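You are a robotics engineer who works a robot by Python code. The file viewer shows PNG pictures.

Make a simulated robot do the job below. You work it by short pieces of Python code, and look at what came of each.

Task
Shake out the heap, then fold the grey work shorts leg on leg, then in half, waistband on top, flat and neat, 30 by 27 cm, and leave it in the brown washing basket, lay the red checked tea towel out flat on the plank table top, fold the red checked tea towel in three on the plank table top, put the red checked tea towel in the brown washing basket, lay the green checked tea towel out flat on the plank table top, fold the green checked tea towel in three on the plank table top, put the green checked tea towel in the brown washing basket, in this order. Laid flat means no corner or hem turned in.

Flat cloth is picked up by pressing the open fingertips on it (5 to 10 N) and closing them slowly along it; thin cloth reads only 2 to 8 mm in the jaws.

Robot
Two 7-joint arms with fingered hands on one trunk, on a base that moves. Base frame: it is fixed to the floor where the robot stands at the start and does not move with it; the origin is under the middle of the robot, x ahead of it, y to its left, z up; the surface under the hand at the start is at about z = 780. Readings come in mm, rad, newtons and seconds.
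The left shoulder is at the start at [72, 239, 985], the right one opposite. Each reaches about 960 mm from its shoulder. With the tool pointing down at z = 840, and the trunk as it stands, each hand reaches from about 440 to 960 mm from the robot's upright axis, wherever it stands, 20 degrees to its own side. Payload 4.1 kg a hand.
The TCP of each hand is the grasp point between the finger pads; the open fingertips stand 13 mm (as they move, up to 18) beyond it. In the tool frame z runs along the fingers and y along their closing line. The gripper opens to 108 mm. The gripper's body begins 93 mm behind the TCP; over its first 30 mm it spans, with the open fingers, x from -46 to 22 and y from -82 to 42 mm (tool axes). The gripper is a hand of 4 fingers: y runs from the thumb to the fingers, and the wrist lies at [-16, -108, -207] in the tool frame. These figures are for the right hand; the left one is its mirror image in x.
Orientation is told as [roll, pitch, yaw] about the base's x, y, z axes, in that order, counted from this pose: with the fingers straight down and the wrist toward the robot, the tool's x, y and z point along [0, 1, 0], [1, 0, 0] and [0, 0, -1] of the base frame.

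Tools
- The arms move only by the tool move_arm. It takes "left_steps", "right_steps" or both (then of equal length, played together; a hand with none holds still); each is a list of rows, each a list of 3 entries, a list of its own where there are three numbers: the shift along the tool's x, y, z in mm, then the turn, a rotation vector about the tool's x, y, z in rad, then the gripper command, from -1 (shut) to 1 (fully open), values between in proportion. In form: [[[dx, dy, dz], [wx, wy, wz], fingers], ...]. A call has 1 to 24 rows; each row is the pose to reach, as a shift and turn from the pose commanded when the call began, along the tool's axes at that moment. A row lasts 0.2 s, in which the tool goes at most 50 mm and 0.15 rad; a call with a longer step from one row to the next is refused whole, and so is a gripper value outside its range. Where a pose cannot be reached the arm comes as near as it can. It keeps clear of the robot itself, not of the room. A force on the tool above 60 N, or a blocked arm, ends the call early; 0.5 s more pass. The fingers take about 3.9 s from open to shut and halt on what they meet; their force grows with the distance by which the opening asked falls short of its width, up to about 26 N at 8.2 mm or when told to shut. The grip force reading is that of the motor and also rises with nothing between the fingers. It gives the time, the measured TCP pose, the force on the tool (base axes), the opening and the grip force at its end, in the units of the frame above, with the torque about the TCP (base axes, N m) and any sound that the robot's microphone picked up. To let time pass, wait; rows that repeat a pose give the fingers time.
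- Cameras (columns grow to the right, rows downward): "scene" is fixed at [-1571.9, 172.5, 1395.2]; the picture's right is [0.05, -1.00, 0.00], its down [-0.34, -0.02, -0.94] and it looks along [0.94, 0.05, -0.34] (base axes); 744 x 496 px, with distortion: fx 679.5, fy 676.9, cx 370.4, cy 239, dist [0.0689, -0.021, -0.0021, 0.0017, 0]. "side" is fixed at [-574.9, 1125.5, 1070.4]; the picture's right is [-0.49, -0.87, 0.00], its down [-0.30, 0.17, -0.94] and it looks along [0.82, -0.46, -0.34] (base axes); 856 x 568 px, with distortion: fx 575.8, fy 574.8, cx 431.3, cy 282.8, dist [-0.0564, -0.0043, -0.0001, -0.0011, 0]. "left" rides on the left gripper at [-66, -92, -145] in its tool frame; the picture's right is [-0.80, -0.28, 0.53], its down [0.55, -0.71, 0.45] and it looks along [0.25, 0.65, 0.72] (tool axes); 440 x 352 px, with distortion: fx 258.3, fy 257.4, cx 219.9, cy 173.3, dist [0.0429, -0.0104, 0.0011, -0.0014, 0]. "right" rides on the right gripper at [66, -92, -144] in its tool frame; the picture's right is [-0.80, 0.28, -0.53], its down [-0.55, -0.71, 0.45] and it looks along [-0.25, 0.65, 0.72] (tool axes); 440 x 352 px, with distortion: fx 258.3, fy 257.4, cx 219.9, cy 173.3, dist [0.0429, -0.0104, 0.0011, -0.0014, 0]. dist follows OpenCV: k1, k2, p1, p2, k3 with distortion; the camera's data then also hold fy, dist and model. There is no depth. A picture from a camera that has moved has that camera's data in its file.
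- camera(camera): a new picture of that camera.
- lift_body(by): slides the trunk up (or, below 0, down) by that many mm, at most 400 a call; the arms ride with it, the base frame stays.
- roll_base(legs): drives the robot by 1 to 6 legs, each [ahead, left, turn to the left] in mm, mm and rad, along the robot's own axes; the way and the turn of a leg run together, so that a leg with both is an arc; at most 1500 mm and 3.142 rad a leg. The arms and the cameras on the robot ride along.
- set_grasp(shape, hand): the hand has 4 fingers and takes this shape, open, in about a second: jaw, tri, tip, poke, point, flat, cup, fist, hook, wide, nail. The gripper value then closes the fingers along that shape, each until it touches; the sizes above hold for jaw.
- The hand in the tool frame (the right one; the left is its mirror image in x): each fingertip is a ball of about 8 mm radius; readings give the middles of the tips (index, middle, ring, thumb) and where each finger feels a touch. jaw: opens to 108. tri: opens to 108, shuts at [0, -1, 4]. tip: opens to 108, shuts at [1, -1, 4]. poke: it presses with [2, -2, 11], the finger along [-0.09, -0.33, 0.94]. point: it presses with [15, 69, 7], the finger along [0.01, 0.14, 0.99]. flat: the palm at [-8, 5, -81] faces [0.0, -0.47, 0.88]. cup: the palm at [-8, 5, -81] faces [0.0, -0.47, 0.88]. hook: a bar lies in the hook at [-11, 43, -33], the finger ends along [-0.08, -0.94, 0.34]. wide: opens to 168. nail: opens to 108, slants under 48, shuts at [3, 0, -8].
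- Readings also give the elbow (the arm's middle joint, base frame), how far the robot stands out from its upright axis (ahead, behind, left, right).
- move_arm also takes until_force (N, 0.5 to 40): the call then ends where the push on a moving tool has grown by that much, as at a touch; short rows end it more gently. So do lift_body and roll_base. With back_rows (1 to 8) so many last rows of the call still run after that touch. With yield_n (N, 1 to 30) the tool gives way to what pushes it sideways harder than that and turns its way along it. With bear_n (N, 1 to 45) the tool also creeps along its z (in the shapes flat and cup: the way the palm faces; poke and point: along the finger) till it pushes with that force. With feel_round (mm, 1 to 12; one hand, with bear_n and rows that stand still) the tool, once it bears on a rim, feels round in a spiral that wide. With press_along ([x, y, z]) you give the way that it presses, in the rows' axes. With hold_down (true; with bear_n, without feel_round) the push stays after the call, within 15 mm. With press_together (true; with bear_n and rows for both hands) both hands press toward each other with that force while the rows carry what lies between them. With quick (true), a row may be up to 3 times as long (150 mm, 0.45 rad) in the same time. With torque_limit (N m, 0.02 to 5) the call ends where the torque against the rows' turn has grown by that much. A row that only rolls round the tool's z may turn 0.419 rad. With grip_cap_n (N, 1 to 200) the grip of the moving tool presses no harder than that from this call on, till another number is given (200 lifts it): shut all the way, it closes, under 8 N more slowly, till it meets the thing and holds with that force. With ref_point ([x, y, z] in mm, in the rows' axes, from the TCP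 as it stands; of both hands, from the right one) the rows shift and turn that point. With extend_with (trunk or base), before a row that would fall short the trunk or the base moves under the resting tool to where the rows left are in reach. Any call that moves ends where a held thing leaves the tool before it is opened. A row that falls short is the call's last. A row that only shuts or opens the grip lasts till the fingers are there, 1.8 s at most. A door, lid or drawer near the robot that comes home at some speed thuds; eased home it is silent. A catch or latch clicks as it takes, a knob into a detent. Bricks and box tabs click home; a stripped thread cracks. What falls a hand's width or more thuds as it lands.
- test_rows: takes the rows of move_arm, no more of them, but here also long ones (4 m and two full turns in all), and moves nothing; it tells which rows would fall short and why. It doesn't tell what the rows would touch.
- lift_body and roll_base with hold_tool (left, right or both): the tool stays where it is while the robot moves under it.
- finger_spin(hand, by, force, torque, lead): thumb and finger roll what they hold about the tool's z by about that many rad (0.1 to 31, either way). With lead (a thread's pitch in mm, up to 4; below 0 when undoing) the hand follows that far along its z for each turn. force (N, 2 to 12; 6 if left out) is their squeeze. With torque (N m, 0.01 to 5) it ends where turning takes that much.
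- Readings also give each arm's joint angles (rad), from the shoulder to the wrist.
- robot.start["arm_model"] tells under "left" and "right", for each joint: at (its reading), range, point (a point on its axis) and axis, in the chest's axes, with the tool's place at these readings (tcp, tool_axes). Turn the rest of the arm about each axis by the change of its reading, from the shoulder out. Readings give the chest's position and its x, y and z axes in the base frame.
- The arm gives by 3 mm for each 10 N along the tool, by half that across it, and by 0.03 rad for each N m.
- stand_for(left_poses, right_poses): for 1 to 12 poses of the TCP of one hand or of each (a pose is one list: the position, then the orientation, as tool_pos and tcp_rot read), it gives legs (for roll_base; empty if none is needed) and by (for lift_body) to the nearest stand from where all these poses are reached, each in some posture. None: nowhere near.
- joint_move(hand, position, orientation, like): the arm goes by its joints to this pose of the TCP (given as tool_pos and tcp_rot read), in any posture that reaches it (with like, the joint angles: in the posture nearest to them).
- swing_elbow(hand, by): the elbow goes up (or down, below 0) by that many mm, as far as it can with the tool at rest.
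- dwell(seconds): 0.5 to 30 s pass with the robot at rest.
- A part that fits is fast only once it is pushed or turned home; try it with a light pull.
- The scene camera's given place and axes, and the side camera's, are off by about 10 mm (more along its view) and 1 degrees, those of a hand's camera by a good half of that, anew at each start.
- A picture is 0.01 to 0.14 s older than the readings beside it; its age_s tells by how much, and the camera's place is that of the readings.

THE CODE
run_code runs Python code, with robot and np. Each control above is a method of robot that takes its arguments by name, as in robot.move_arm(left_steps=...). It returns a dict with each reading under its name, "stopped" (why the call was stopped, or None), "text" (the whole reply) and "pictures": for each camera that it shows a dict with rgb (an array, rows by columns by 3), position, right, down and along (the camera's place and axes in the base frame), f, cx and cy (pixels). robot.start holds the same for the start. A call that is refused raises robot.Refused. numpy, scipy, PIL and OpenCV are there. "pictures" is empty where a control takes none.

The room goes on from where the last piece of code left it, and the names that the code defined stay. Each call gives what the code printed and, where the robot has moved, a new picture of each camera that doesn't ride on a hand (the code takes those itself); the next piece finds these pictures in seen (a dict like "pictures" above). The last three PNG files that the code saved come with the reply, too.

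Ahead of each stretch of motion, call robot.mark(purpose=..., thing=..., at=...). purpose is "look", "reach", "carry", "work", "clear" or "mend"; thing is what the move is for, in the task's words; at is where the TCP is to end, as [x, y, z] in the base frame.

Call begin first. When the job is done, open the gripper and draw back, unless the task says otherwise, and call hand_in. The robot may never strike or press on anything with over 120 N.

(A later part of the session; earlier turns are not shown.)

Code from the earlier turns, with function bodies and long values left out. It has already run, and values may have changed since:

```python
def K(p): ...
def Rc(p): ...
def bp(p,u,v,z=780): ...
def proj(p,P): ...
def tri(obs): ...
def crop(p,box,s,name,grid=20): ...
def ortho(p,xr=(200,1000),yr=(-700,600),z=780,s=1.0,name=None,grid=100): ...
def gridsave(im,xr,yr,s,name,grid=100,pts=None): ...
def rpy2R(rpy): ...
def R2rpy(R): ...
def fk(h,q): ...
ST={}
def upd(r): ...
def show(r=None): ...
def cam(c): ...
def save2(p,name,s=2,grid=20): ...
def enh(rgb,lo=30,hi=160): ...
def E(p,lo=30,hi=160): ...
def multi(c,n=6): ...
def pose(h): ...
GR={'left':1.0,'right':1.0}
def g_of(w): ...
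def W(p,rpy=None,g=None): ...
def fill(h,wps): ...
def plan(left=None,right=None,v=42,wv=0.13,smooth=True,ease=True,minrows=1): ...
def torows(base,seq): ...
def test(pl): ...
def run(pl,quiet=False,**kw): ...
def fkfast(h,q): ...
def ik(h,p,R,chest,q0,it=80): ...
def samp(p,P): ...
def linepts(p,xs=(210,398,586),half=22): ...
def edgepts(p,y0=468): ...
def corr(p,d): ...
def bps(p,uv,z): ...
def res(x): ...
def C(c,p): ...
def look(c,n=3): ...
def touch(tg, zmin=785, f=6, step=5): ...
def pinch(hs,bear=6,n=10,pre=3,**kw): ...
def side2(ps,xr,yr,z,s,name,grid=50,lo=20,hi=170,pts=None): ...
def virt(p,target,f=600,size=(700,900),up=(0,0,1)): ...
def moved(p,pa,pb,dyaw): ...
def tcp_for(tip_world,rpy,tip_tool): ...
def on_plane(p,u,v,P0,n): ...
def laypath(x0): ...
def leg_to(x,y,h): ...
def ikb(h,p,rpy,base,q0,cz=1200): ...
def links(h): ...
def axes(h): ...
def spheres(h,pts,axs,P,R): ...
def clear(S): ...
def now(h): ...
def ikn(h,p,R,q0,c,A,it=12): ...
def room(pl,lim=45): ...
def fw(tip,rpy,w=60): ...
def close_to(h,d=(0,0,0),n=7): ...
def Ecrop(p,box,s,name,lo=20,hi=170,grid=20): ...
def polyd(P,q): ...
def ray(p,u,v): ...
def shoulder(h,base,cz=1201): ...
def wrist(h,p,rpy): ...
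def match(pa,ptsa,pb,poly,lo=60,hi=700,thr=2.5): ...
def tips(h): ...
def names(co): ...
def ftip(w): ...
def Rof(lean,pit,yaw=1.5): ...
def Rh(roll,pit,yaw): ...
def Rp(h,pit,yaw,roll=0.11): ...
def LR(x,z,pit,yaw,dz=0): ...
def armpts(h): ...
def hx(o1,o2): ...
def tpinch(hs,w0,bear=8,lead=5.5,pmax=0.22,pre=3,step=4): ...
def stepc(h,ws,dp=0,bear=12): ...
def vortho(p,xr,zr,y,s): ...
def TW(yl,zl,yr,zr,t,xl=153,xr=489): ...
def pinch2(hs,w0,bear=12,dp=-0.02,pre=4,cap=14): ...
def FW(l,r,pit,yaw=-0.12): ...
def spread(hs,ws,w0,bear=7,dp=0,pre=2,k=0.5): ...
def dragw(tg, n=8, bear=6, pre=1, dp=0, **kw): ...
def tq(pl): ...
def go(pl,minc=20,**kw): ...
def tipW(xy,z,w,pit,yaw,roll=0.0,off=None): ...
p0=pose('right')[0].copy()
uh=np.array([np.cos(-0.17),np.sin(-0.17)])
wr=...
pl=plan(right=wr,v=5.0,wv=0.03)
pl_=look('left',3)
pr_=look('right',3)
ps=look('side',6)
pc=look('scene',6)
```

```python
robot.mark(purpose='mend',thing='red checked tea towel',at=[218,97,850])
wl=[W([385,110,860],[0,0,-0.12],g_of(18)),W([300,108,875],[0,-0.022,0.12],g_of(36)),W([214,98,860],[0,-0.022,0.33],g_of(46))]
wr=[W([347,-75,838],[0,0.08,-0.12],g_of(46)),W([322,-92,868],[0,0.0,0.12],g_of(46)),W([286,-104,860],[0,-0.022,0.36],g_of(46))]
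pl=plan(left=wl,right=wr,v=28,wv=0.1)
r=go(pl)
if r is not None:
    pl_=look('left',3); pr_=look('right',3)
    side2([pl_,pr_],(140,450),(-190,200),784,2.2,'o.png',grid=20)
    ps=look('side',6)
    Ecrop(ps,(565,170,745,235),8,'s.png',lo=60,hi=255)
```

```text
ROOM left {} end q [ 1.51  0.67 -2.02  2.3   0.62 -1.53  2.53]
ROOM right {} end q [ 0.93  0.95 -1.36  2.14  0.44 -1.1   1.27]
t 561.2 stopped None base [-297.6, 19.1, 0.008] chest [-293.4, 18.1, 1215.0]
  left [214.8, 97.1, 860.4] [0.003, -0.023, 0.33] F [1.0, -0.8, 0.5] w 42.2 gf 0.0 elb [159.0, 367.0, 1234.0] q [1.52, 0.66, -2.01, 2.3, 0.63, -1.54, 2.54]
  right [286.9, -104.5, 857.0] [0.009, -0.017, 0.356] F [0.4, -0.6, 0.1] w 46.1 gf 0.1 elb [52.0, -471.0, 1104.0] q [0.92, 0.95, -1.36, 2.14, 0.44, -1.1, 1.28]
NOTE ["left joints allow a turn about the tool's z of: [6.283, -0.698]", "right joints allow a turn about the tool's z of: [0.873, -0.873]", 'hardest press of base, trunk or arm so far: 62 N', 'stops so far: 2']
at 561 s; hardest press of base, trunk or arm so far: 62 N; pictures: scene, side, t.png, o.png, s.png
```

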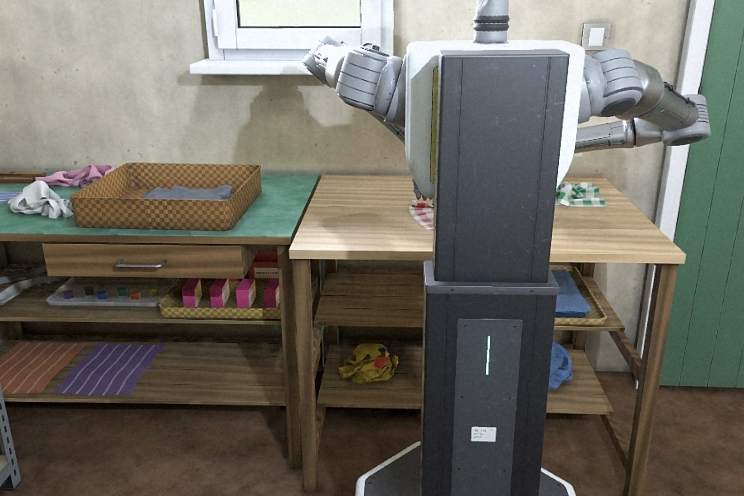

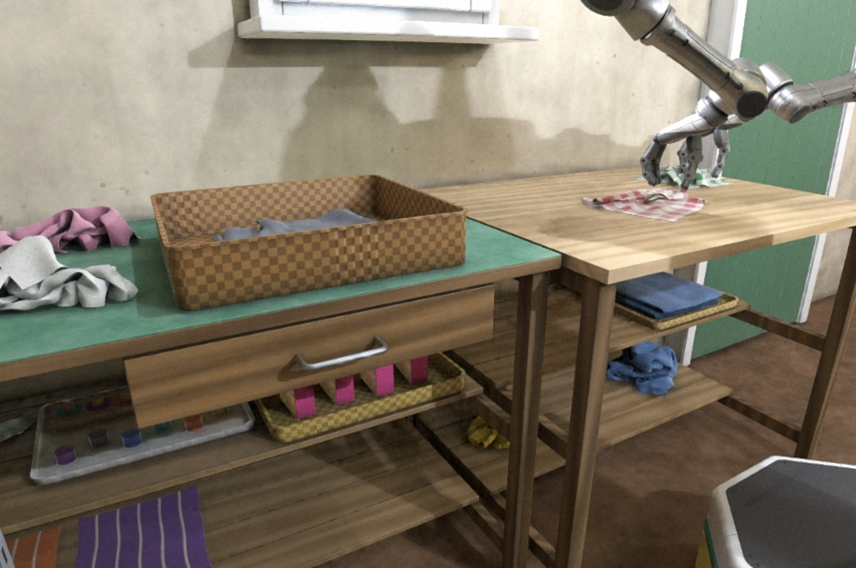

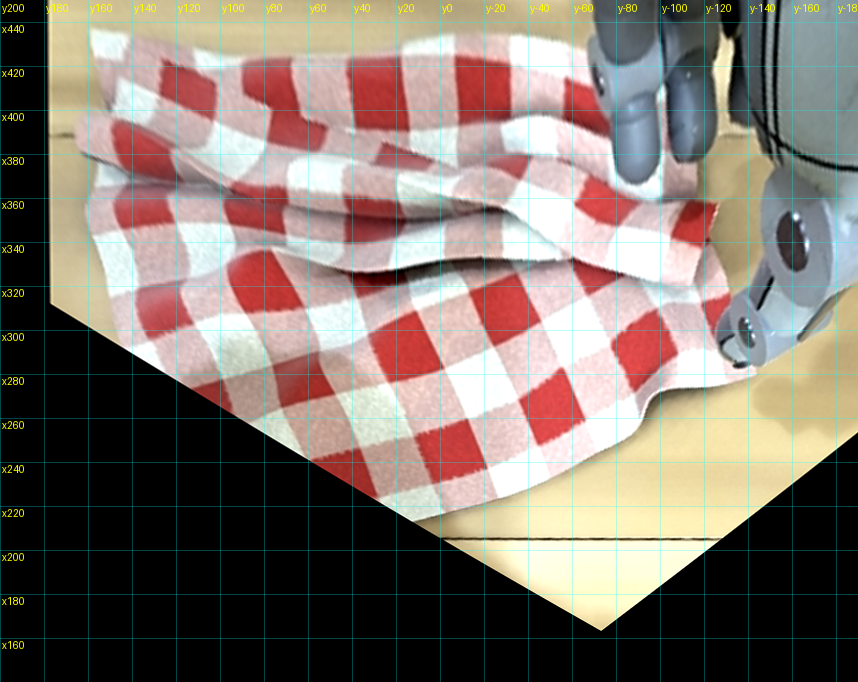

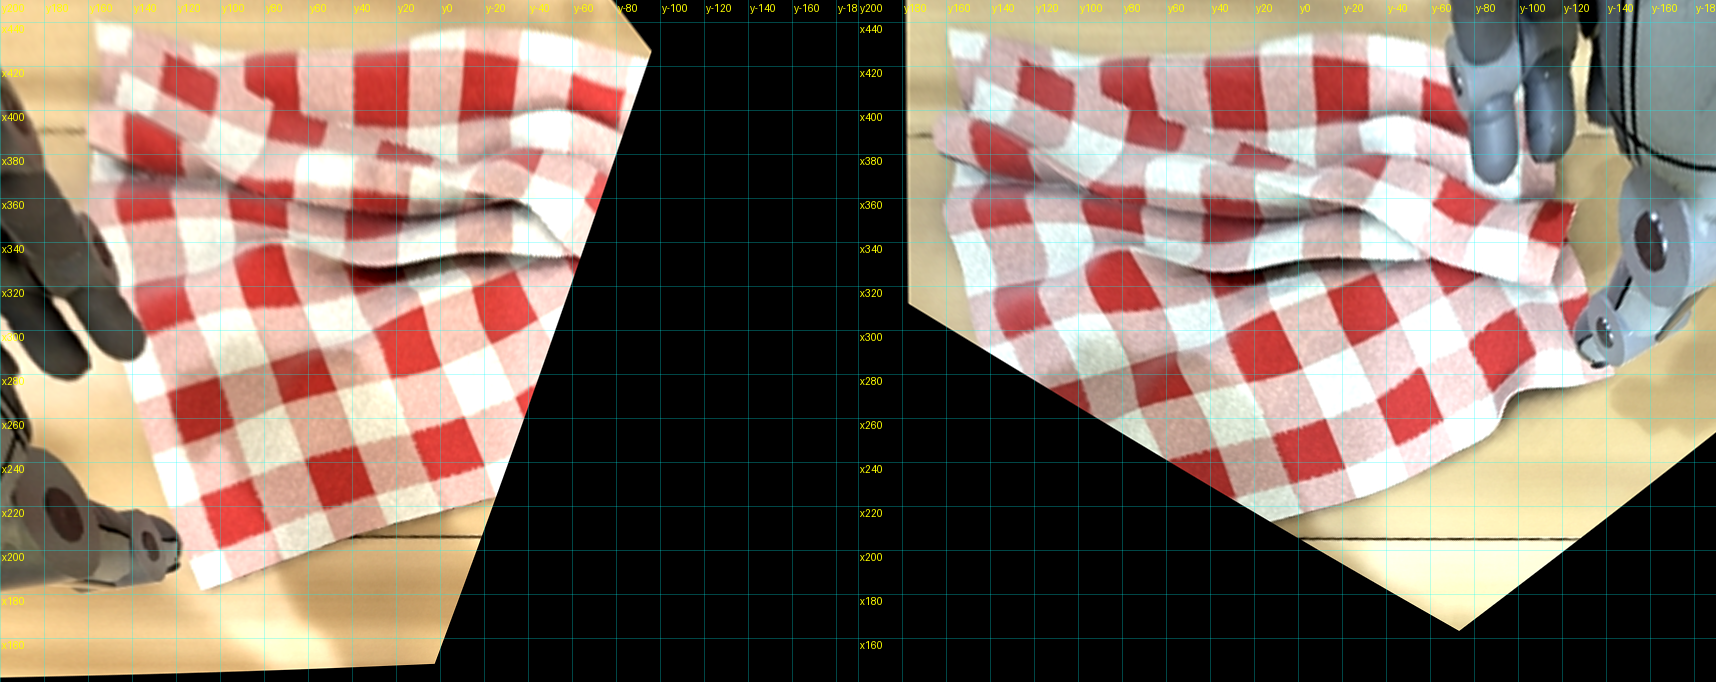

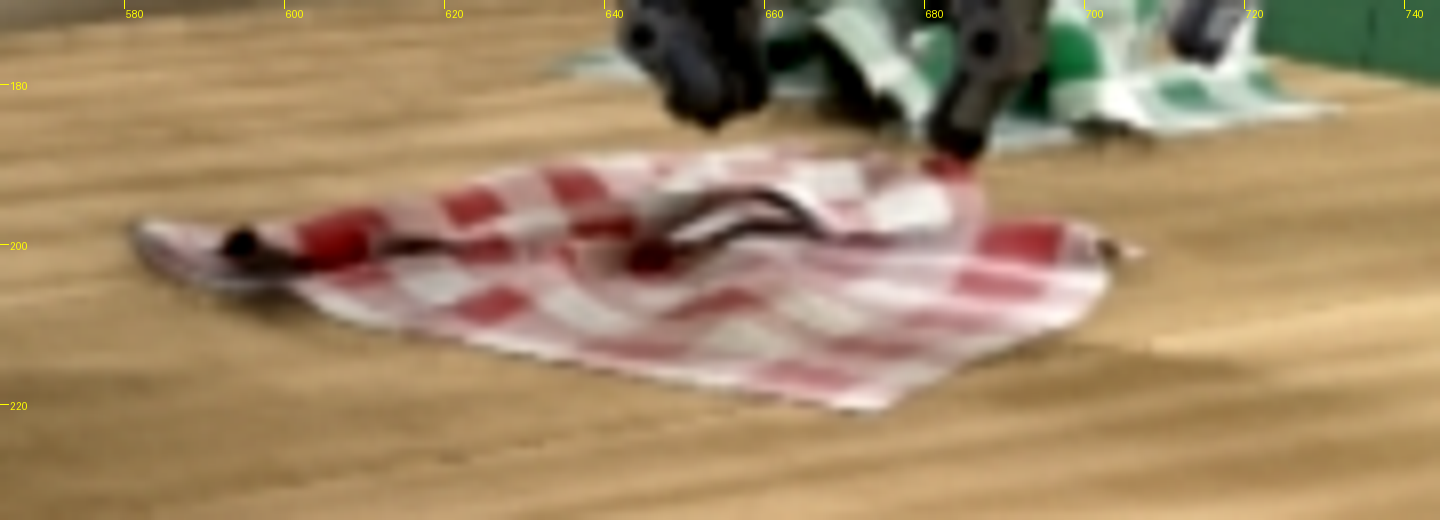

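```python
TH={'right':(-3,-32.5,3),'left':(3,-32.5,3)}
robot.mark(purpose='mend',thing='red checked tea towel',at=[222,-140,800])
wr=[tipW((283,-117),806,46,-0.42,0.3,off=TH['right'])]
pl=plan(right=wr,v=14,wv=0.1)
r=go(pl,quiet=True)
def dragtip(h,pts,bear=6,pre=2,off=None,n=12,**kw):
    # pts: [(x,y,pitch,yaw)] way of one fingertip under pressure
    p,R=pose(h);o=np.array(TH[h] if off is None else off,float);t0=p+R@o
    e=ST[h+'_tcp_rot'];P=np.array([[t0[0],t0[1],e[1],e[2]]]+[list(q) for q in pts],float)
    L=np.r_[0,np.cumsum(np.maximum(np.linalg.norm(np.diff(P[:,:2],axis=0),axis=1),100*np.abs(np.diff(P[:,2:],axis=0)).max(1)))]
    seq=[]
    for i in range(pre+n):
        f=max(0,i+1-pre)/n; s=(f*f*(3-2*f)*0.5+f*0.5)*L[-1]
        q=[np.interp(s,L,P[:,k]) for k in range(4)];R_=Rh(e[0],q[2],q[3])
        seq.append((np.array([q[0],q[1],t0[2]])-R_@o,R_,GR[h]))
    return seq
if r is not None:
    r=touch({'right':None},zmin=pose('right')[0][2]-24,f=5,step=4)
    print(tips('right').round())
    pl={'right':dragtip('right',[(235,-134,-0.36,0.15),(190,-140,-0.15,0.0)],n=14)}
    r=go(pl,bear_n=6)
    pl_=look('left',3); pr_=look('right',3)
    side2([pl_,pr_],(120,450),(-210,200),784,2.1,'o.png',grid=20)
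    ps=look('side',6)
    Ecrop(ps,(565,170,775,235),7,'s.png',lo=60,hi=255)
```

```text
ROOM right {} end q [ 0.61  0.87 -1.27  1.98 -0.28 -0.92  1.49]
NOTE ["right joints allow a turn about the tool's z of: [1.222, -4.538]", 'hardest press of base, trunk or arm so far: 62 N', 'stops so far: 2']
t 564.6 stopped stopped in row 6 (right hand): the force on the tool changed by as much as was asked; the commanded pose now lies on the row's line, as far along as the tool got base [-297.6, 19.1, 0.008] chest [-293.8, 18.1, 1216.7]
  left [214.7, 97.1, 860.2] [0.003, -0.023, 0.33] F [0.9, -2.7, 0.2] w 42.2 gf 0.1 elb [159.0, 367.0, 1235.0] q [1.51, 0.66, -2.02, 2.3, 0.62, -1.54, 2.54]
  right [309.0, -105.9, 806.1] [-0.005, -0.417, 0.304] F [1.6, 0.2, 0.4] w 46.0 gf 0.1 elb [-20.0, -468.0, 1003.0] q [0.58, 0.85, -1.26, 1.94, -0.32, -0.9, 1.5]
NOTE ["right joints allow a turn about the tool's z of: [2.094, -5.061]", 'hardest press of base, trunk or arm so far: 62 N', 'stops so far: 2', "stopped in row 6 (right hand): the force on the tool changed by as much as was asked; the commanded pose now lies on the row's line, as far along as the tool got"]
[[ 335.  -88.  814.]
 [ 341. -106.  815.]
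 [ 346. -124.  819.]
 [ 284. -117.  791.]]
ROOM right {} end q [ 0.52  0.83 -1.25  2.2  -0.07 -1.41  1.5 ]
t 568.3 stopped None base [-297.6, 19.1, 0.008] chest [-294.7, 18.5, 1216.7]
  left [214.5, 97.5, 860.5] [0.003, -0.023, 0.33] F [0.9, -2.7, 0.6] w 42.2 gf 0.0 elb [159.0, 367.0, 1235.0] q [1.51, 0.66, -2.02, 2.3, 0.62, -1.53, 2.53]
  right [223.4, -134.8, 799.2] [0.0, -0.141, -0.003] F [1.1, 1.4, 8.9] w 53.4 gf 0.1 elb [-41.0, -464.0, 981.0] q [0.5, 0.82, -1.22, 2.2, -0.06, -1.42, 1.48]
NOTE ["right joints allow a turn about the tool's z of: [1.047, -1.92]", 'hardest press of base, trunk or arm so far: 62 N', 'stops so far: 2']
at 569 s; hardest press of base, trunk or arm so far: 62 N; pictures: scene, side, t.png, o.png, s.png
```

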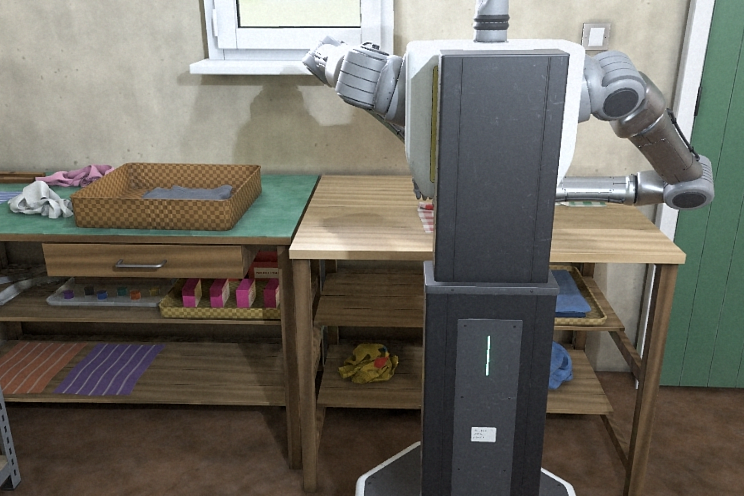

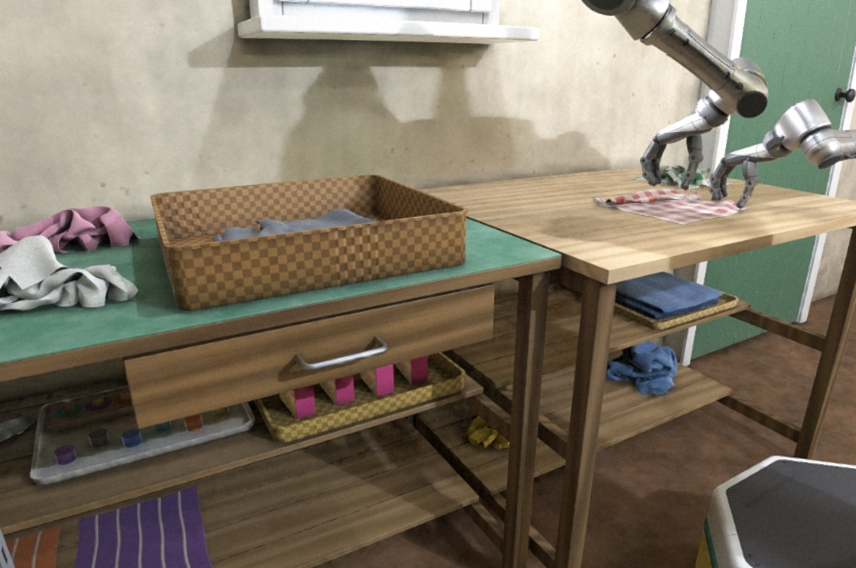

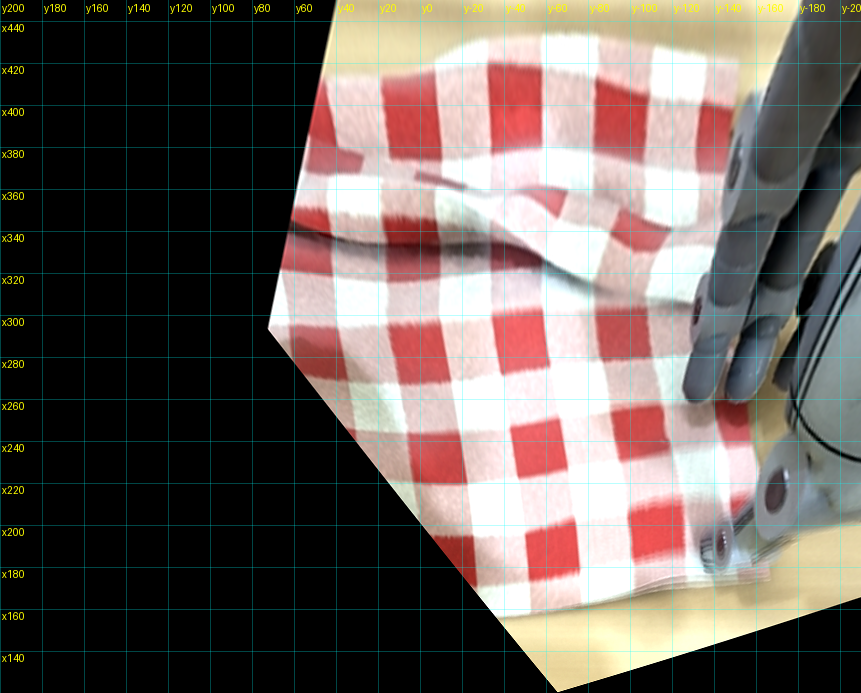

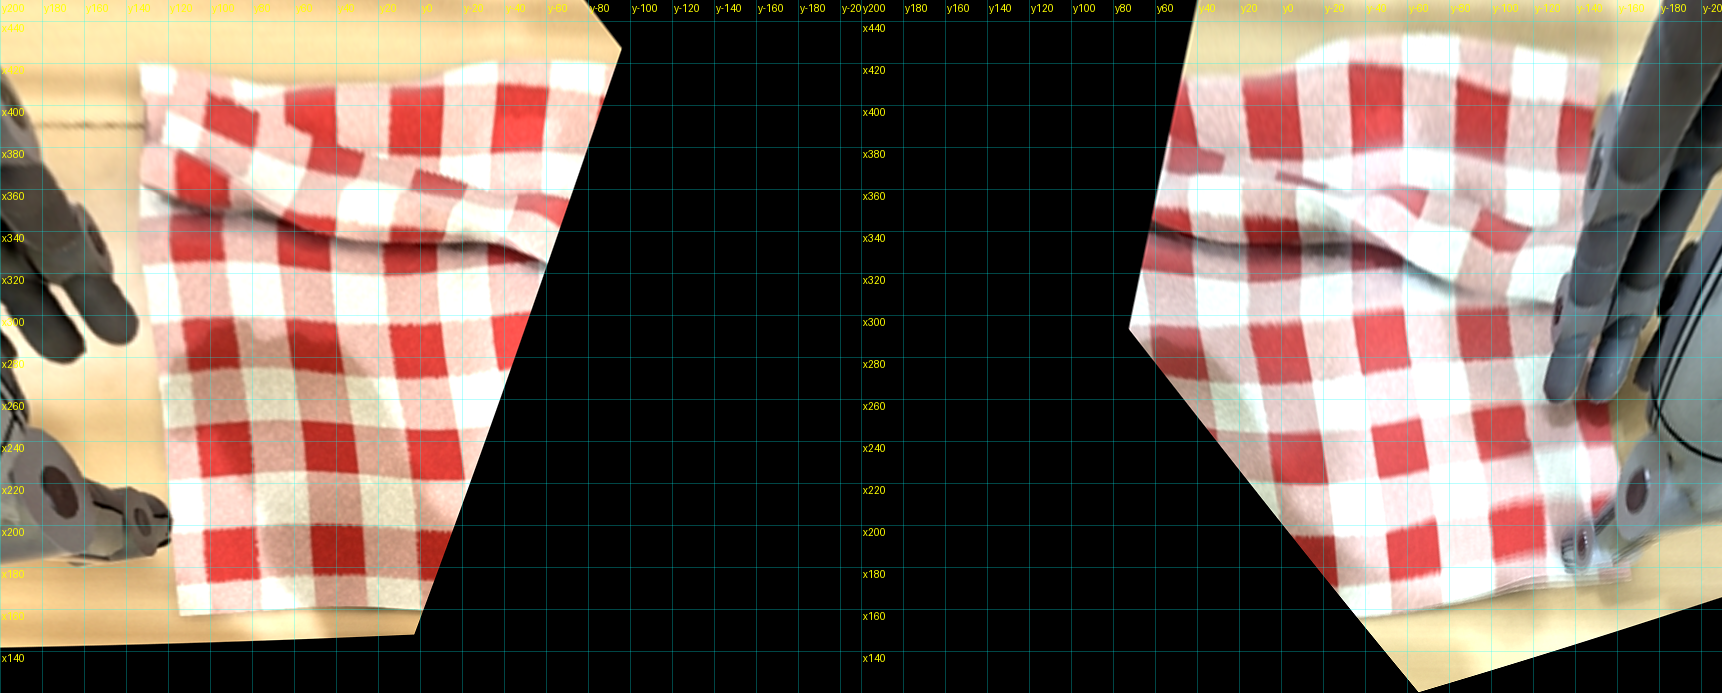

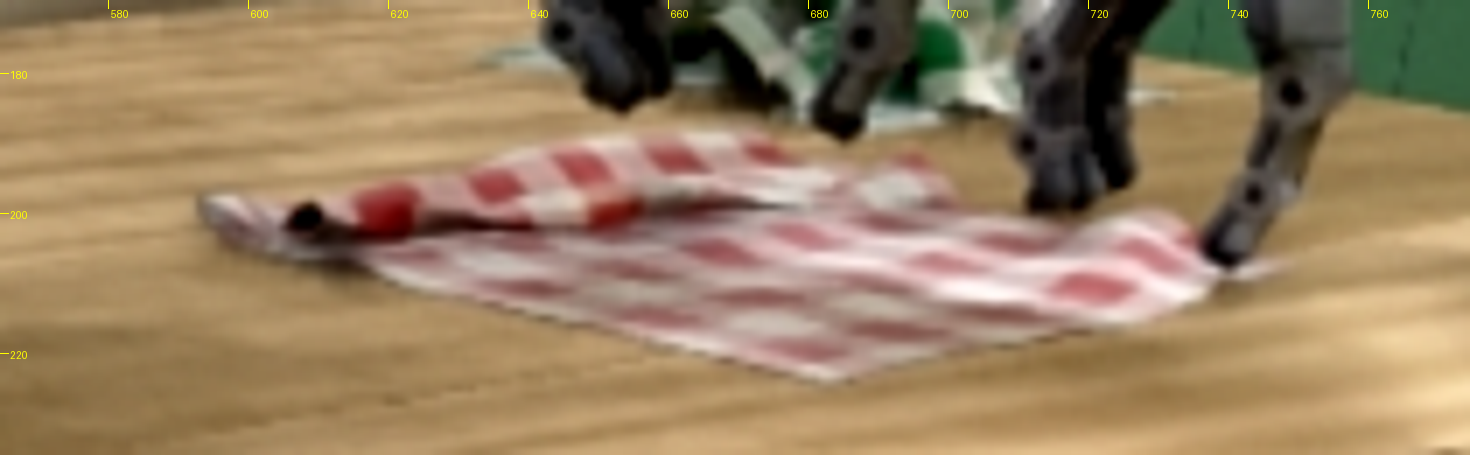

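```python
robot.mark(purpose='reach',thing='red checked tea towel',at=[295,-126,796])
wl=[W([222,98,858],[0,-0.022,0.3],g_of(46)),W([262,99,845],[0,-0.022,0.15],g_of(46)),W([286,98,828],[0,-0.022,0.08],g_of(46))]
wr=[W([226,-134,826],[0,-0.11,0.01],g_of(46)),W([266,-129,838],[0,-0.06,0.07],g_of(46)),W([295,-126,828],[0,-0.04,0.1],g_of(46))]
pl=plan(left=wl,right=wr,v=20,wv=0.1)
r=go(pl)
if r is not None:
    pl_=look('left',3); pr_=look('right',3)
    side2([pl_,pr_],(200,450),(-190,160),784,2.5,'o.png',grid=20,lo=20,hi=200)
    ps=look('side',6)
    Ecrop(ps,(565,170,775,235),7,'s.png',lo=60,hi=255)
```

```text
ROOM left {} end q [ 1.49  0.7  -2.08  2.06  0.46 -1.18  2.26]
ROOM right {} end q [ 0.69  0.81 -1.14  2.07  0.29 -1.31  1.3 ]
t 571.0 stopped None base [-297.6, 19.1, 0.008] chest [-293.5, 18.2, 1217.5]
  left [286.2, 98.0, 827.9] [0.004, -0.026, 0.079] F [0.4, -0.9, 1.8] w 42.2 gf 0.0 elb [154.0, 383.0, 1230.0] q [1.49, 0.7, -2.08, 2.07, 0.46, -1.2, 2.26]
  right [295.3, -126.6, 825.6] [-0.005, -0.047, 0.098] F [0.5, -0.3, 0.8] w 45.1 gf 0.0 elb [15.0, -452.0, 1021.0] q [0.68, 0.82, -1.15, 2.08, 0.26, -1.31, 1.31]
NOTE ["left joints allow a turn about the tool's z of: [6.283, -1.396]", "right joints allow a turn about the tool's z of: [0.873, -1.222]", 'hardest press of base, trunk or arm so far: 62 N', 'stops so far: 2']
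at 571 s; hardest press of base, trunk or arm so far: 62 N; pictures: scene, side, t.png, o.png, s.png
```

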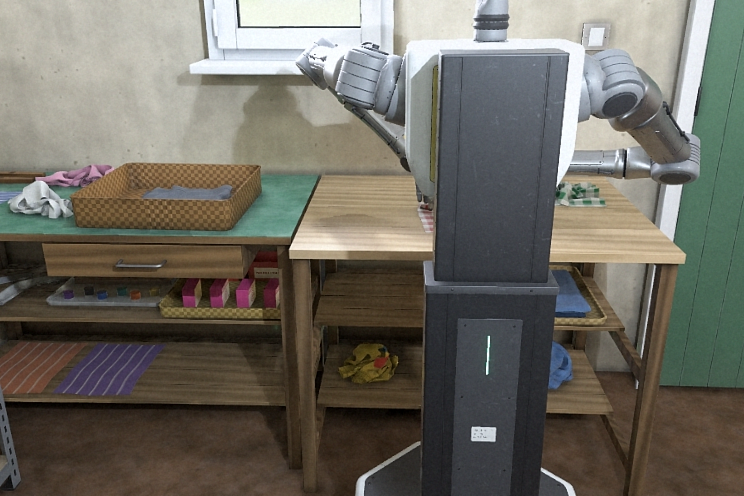

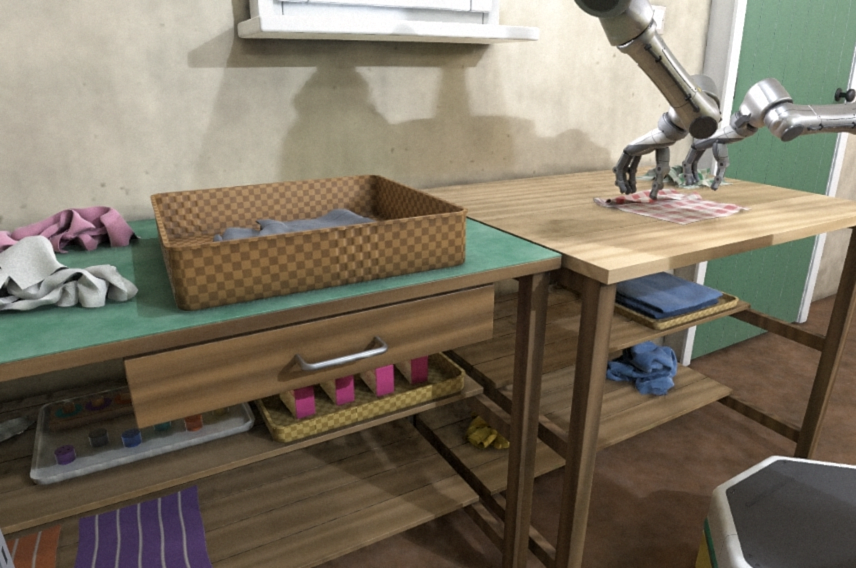

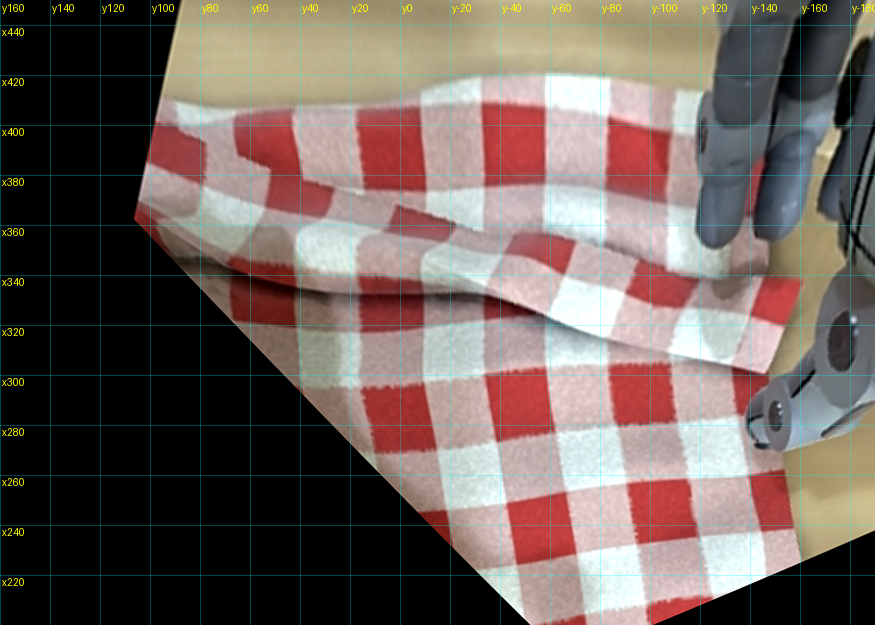

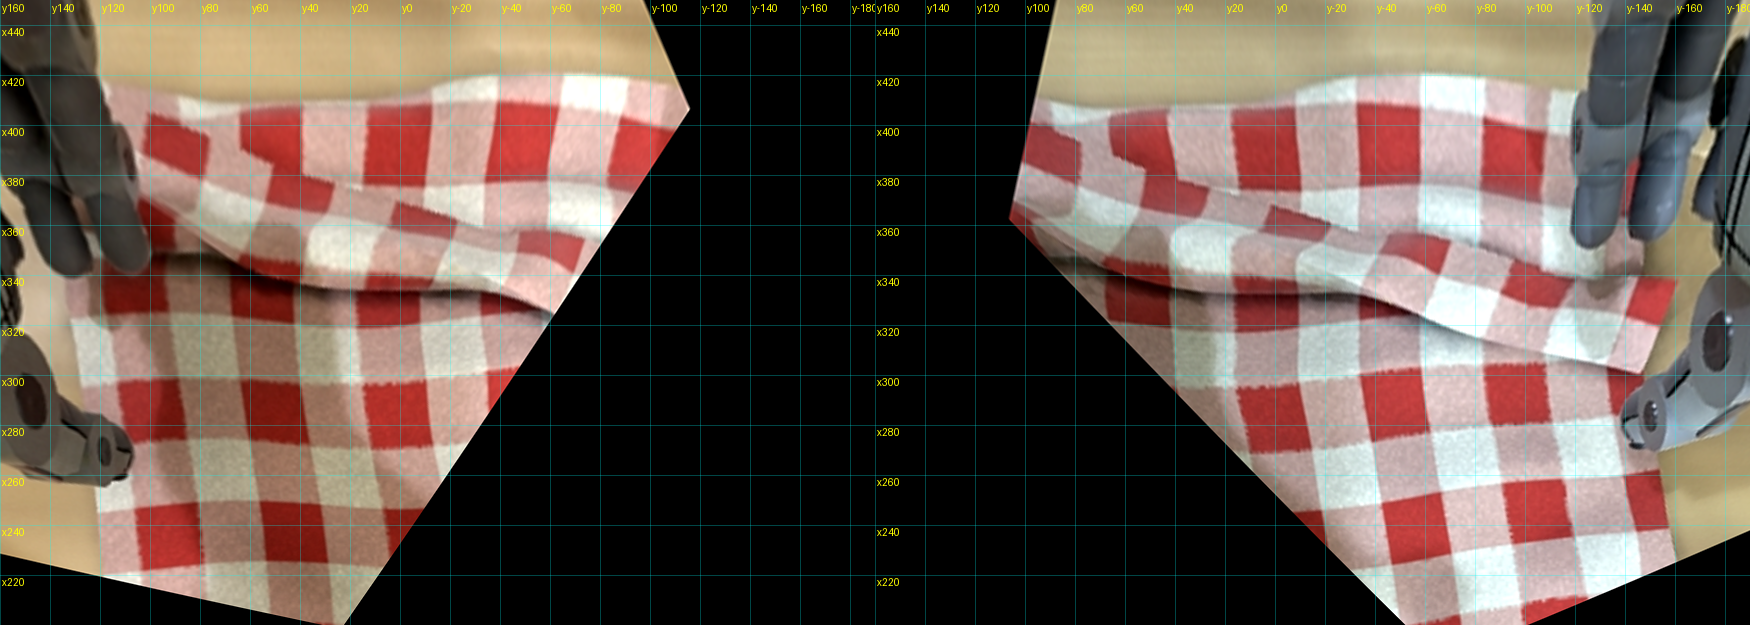

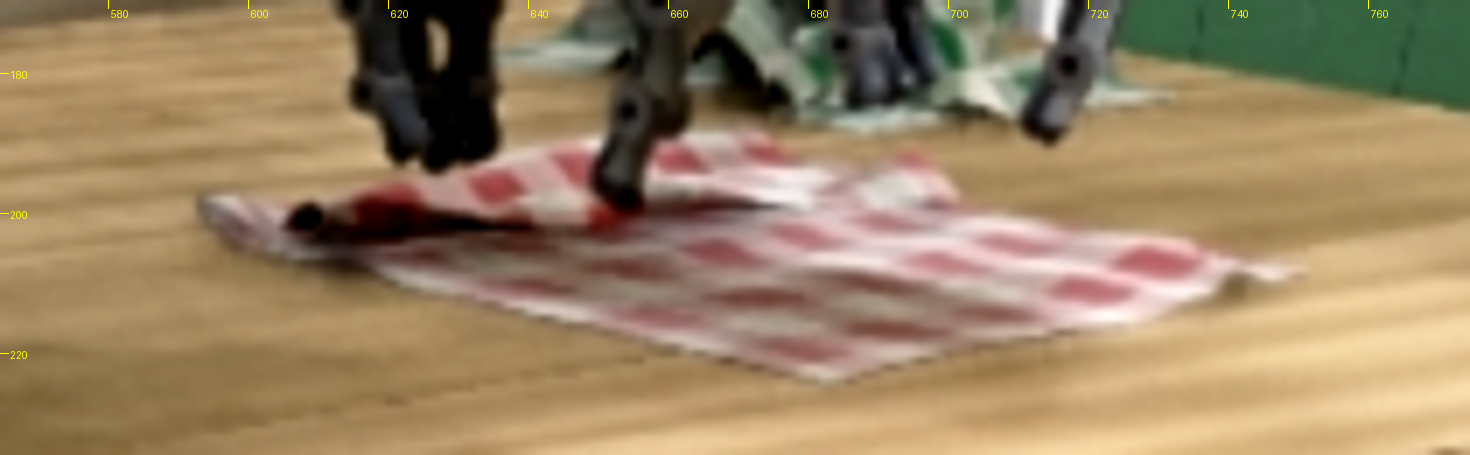

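```python
robot.mark(purpose='mend',thing='red checked tea towel',at=[322,-118,795])
r=touch({'right':(294.5,-121)},zmin=790,f=5,step=5)
r=spread(['right'],list(np.arange(50,99,4)),46,bear=8,dp=0.012,pre=2,k=-0.5)
pl_=look('left',3); pr_=look('right',3)
side2([pl_,pr_],(220,480),(-190,160),784,2.5,'o.png',grid=20,lo=20,hi=200)
ps=look('side',6)
Ecrop(ps,(565,170,775,235),7,'s.png',lo=60,hi=255)
```

```text
t 573.3 stopped stopped in row 8 (right hand): the force on the tool changed by as much as was asked; the commanded pose now lies on the row's line, as far along as the tool got base [-297.6, 19.1, 0.008] chest [-293.4, 18.3, 1217.4]
  left [286.2, 98.1, 827.6] [0.002, -0.026, 0.08] F [0.4, -0.9, 0.9] w 42.2 gf 0.0 elb [153.0, 383.0, 1230.0] q [1.49, 0.7, -2.08, 2.07, 0.45, -1.2, 2.26]
  right [294.2, -121.2, 795.3] [-0.005, -0.047, 0.098] F [0.2, 0.9, 1.1] w 45.6 gf 0.0 elb [8.0, -443.0, 1003.0] q [0.64, 0.78, -1.17, 2.01, 0.21, -1.27, 1.31]
NOTE ["right joints allow a turn about the tool's z of: [0.873, -1.222]", 'hardest press of base, trunk or arm so far: 62 N', 'stops so far: 2', "stopped in row 8 (right hand): the force on the tool changed by as much as was asked; the commanded pose now lies on the row's line, as far along as the tool got"]
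t 576.8 stopped None base [-297.6, 19.1, 0.008] chest [-294.4, 18.7, 1217.6]
  left [285.6, 98.3, 828.1] [0.002, -0.026, 0.08] F [0.7, -0.5, 0.8] w 42.2 gf 0.1 elb [153.0, 383.0, 1230.0] q [1.49, 0.7, -2.08, 2.07, 0.45, -1.2, 2.26]
  right [320.3, -118.3, 793.3] [-0.007, -0.038, 0.096] F [-1.4, -2.4, 8.9] w 98.7 gf 11.0 elb [22.0, -431.0, 1006.0] q [0.68, 0.75, -1.15, 1.93, 0.26, -1.24, 1.28]
['left_torque: [0.29, 0.28, 0.25]', 'left_fingertips: [[-9.3, 30.9, 3.6], [9.3, 31.4, 4.2], [28.2, 31.5, -0.4], [2.5, -31.3, 4.0]]', 'right_torque: [0.12, 0.18, 0.19]', 'right_fingertips: [[8.7, 53.2, 4.5], [-9.7, 56.7, 3.8], [-28.1, 52.7, -1.0], [-7.1, -58.5, 3.0]]']
at 577 s; hardest press of base, trunk or arm so far: 62 N; pictures: scene, side, t.png, o.png, s.png
```

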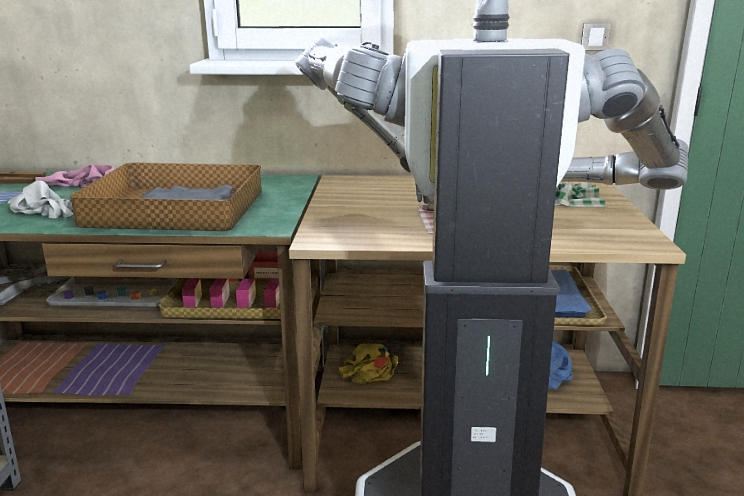

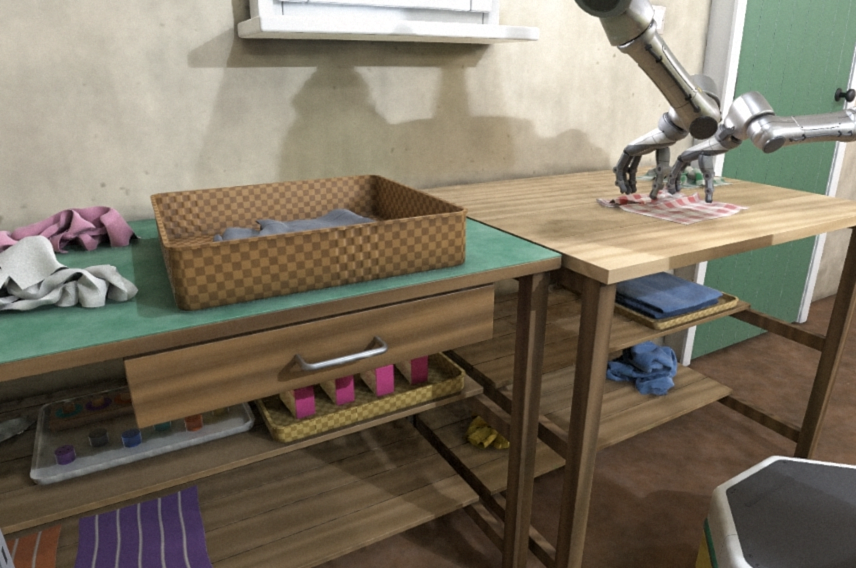

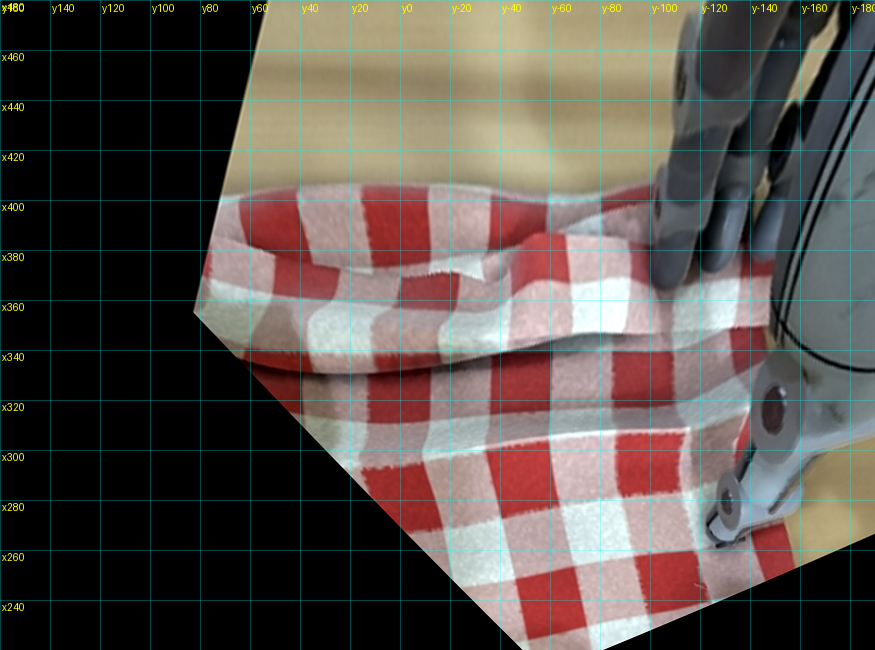

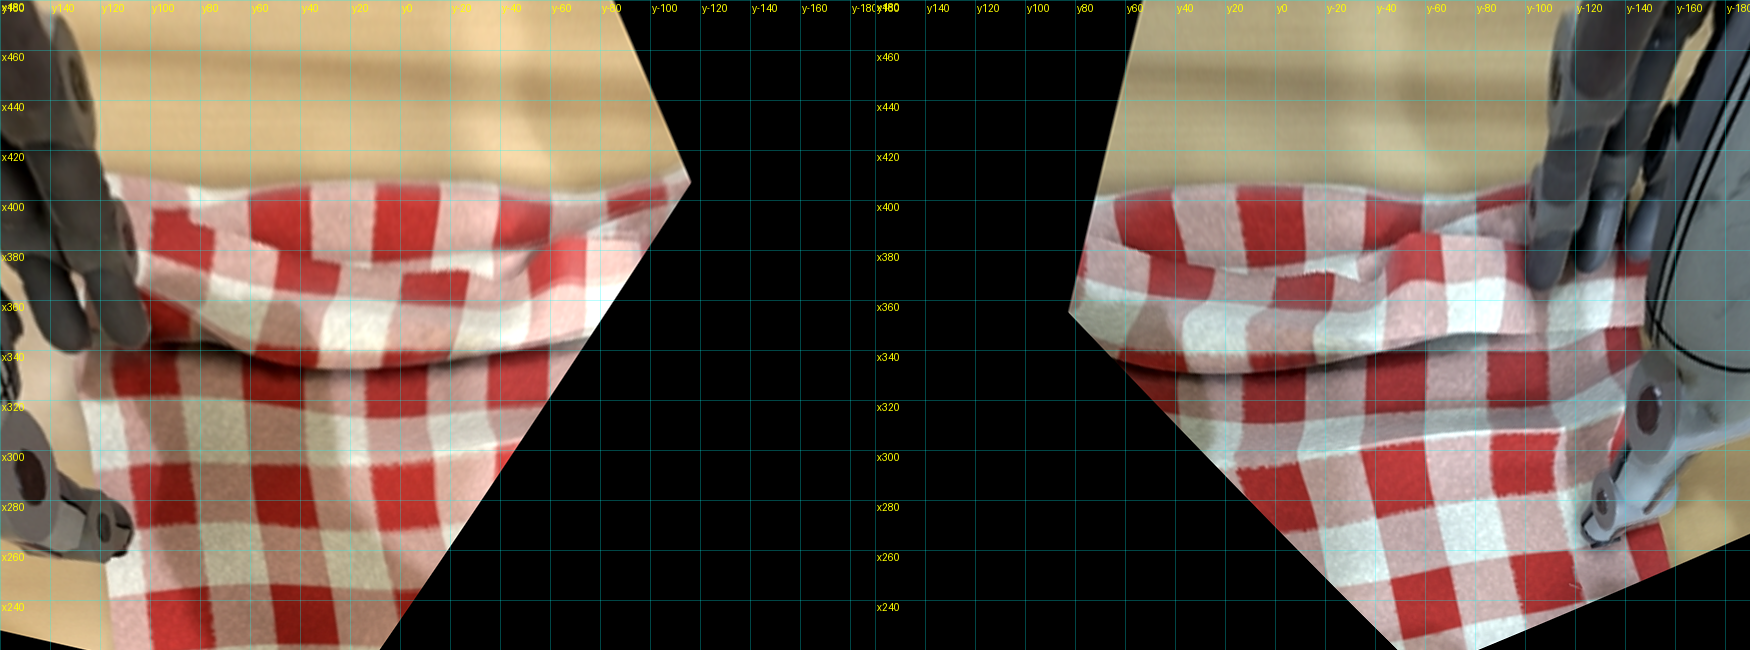

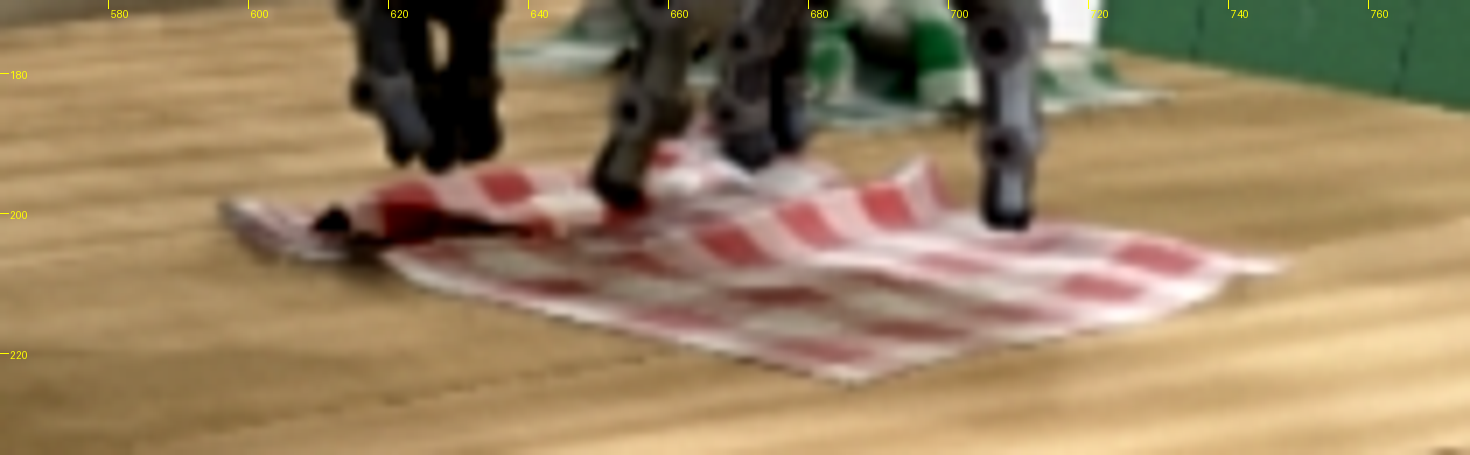

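```python
robot.mark(purpose='reach',thing='red checked tea towel',at=[291,-120,822])
p0=pose('right')[0]
wr=[W([320,-118,812],[0,-0.06,0.1],g_of(98)),W([312,-119,828],[0,-0.06,0.1],g_of(80)),W([291,-120,824],[0,-0.022,0.1],g_of(44))]
pl=plan(right=wr,v=5.5,wv=0.1)
print(len(pl['right']))
r=go(pl)
pl_=look('left',3); pr_=look('right',3)
side2([pl_,pr_],(200,440),(-190,160),784,2.5,'o.png',grid=20,lo=20,hi=200)
ps=look('side',6)
Ecrop(ps,(565,170,775,235),7,'s.png',lo=60,hi=255)
```

```text
12
ROOM right {} end q [ 0.68  0.79 -1.14  2.06  0.29 -1.33  1.29]
t 580.2 stopped None base [-297.6, 19.1, 0.008] chest [-293.4, 18.3, 1217.5]
  left [286.2, 98.1, 827.8] [0.002, -0.026, 0.08] F [0.3, -0.4, 0.9] w 42.2 gf 0.0 elb [153.0, 383.0, 1230.0] q [1.49, 0.7, -2.08, 2.07, 0.45, -1.2, 2.26]
  right [291.4, -120.5, 820.7] [0.005, -0.023, 0.105] F [1.6, -0.7, 0.2] w 45.4 gf 4.3 elb [13.0, -447.0, 1013.0] q [0.66, 0.79, -1.12, 2.07, 0.28, -1.32, 1.28]
NOTE ["right joints allow a turn about the tool's z of: [0.873, -4.363]", 'hardest press of base, trunk or arm so far: 62 N', 'stops so far: 2']
at 580 s; hardest press of base, trunk or arm so far: 62 N; pictures: scene, side, t.png, o.png, s.png
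```

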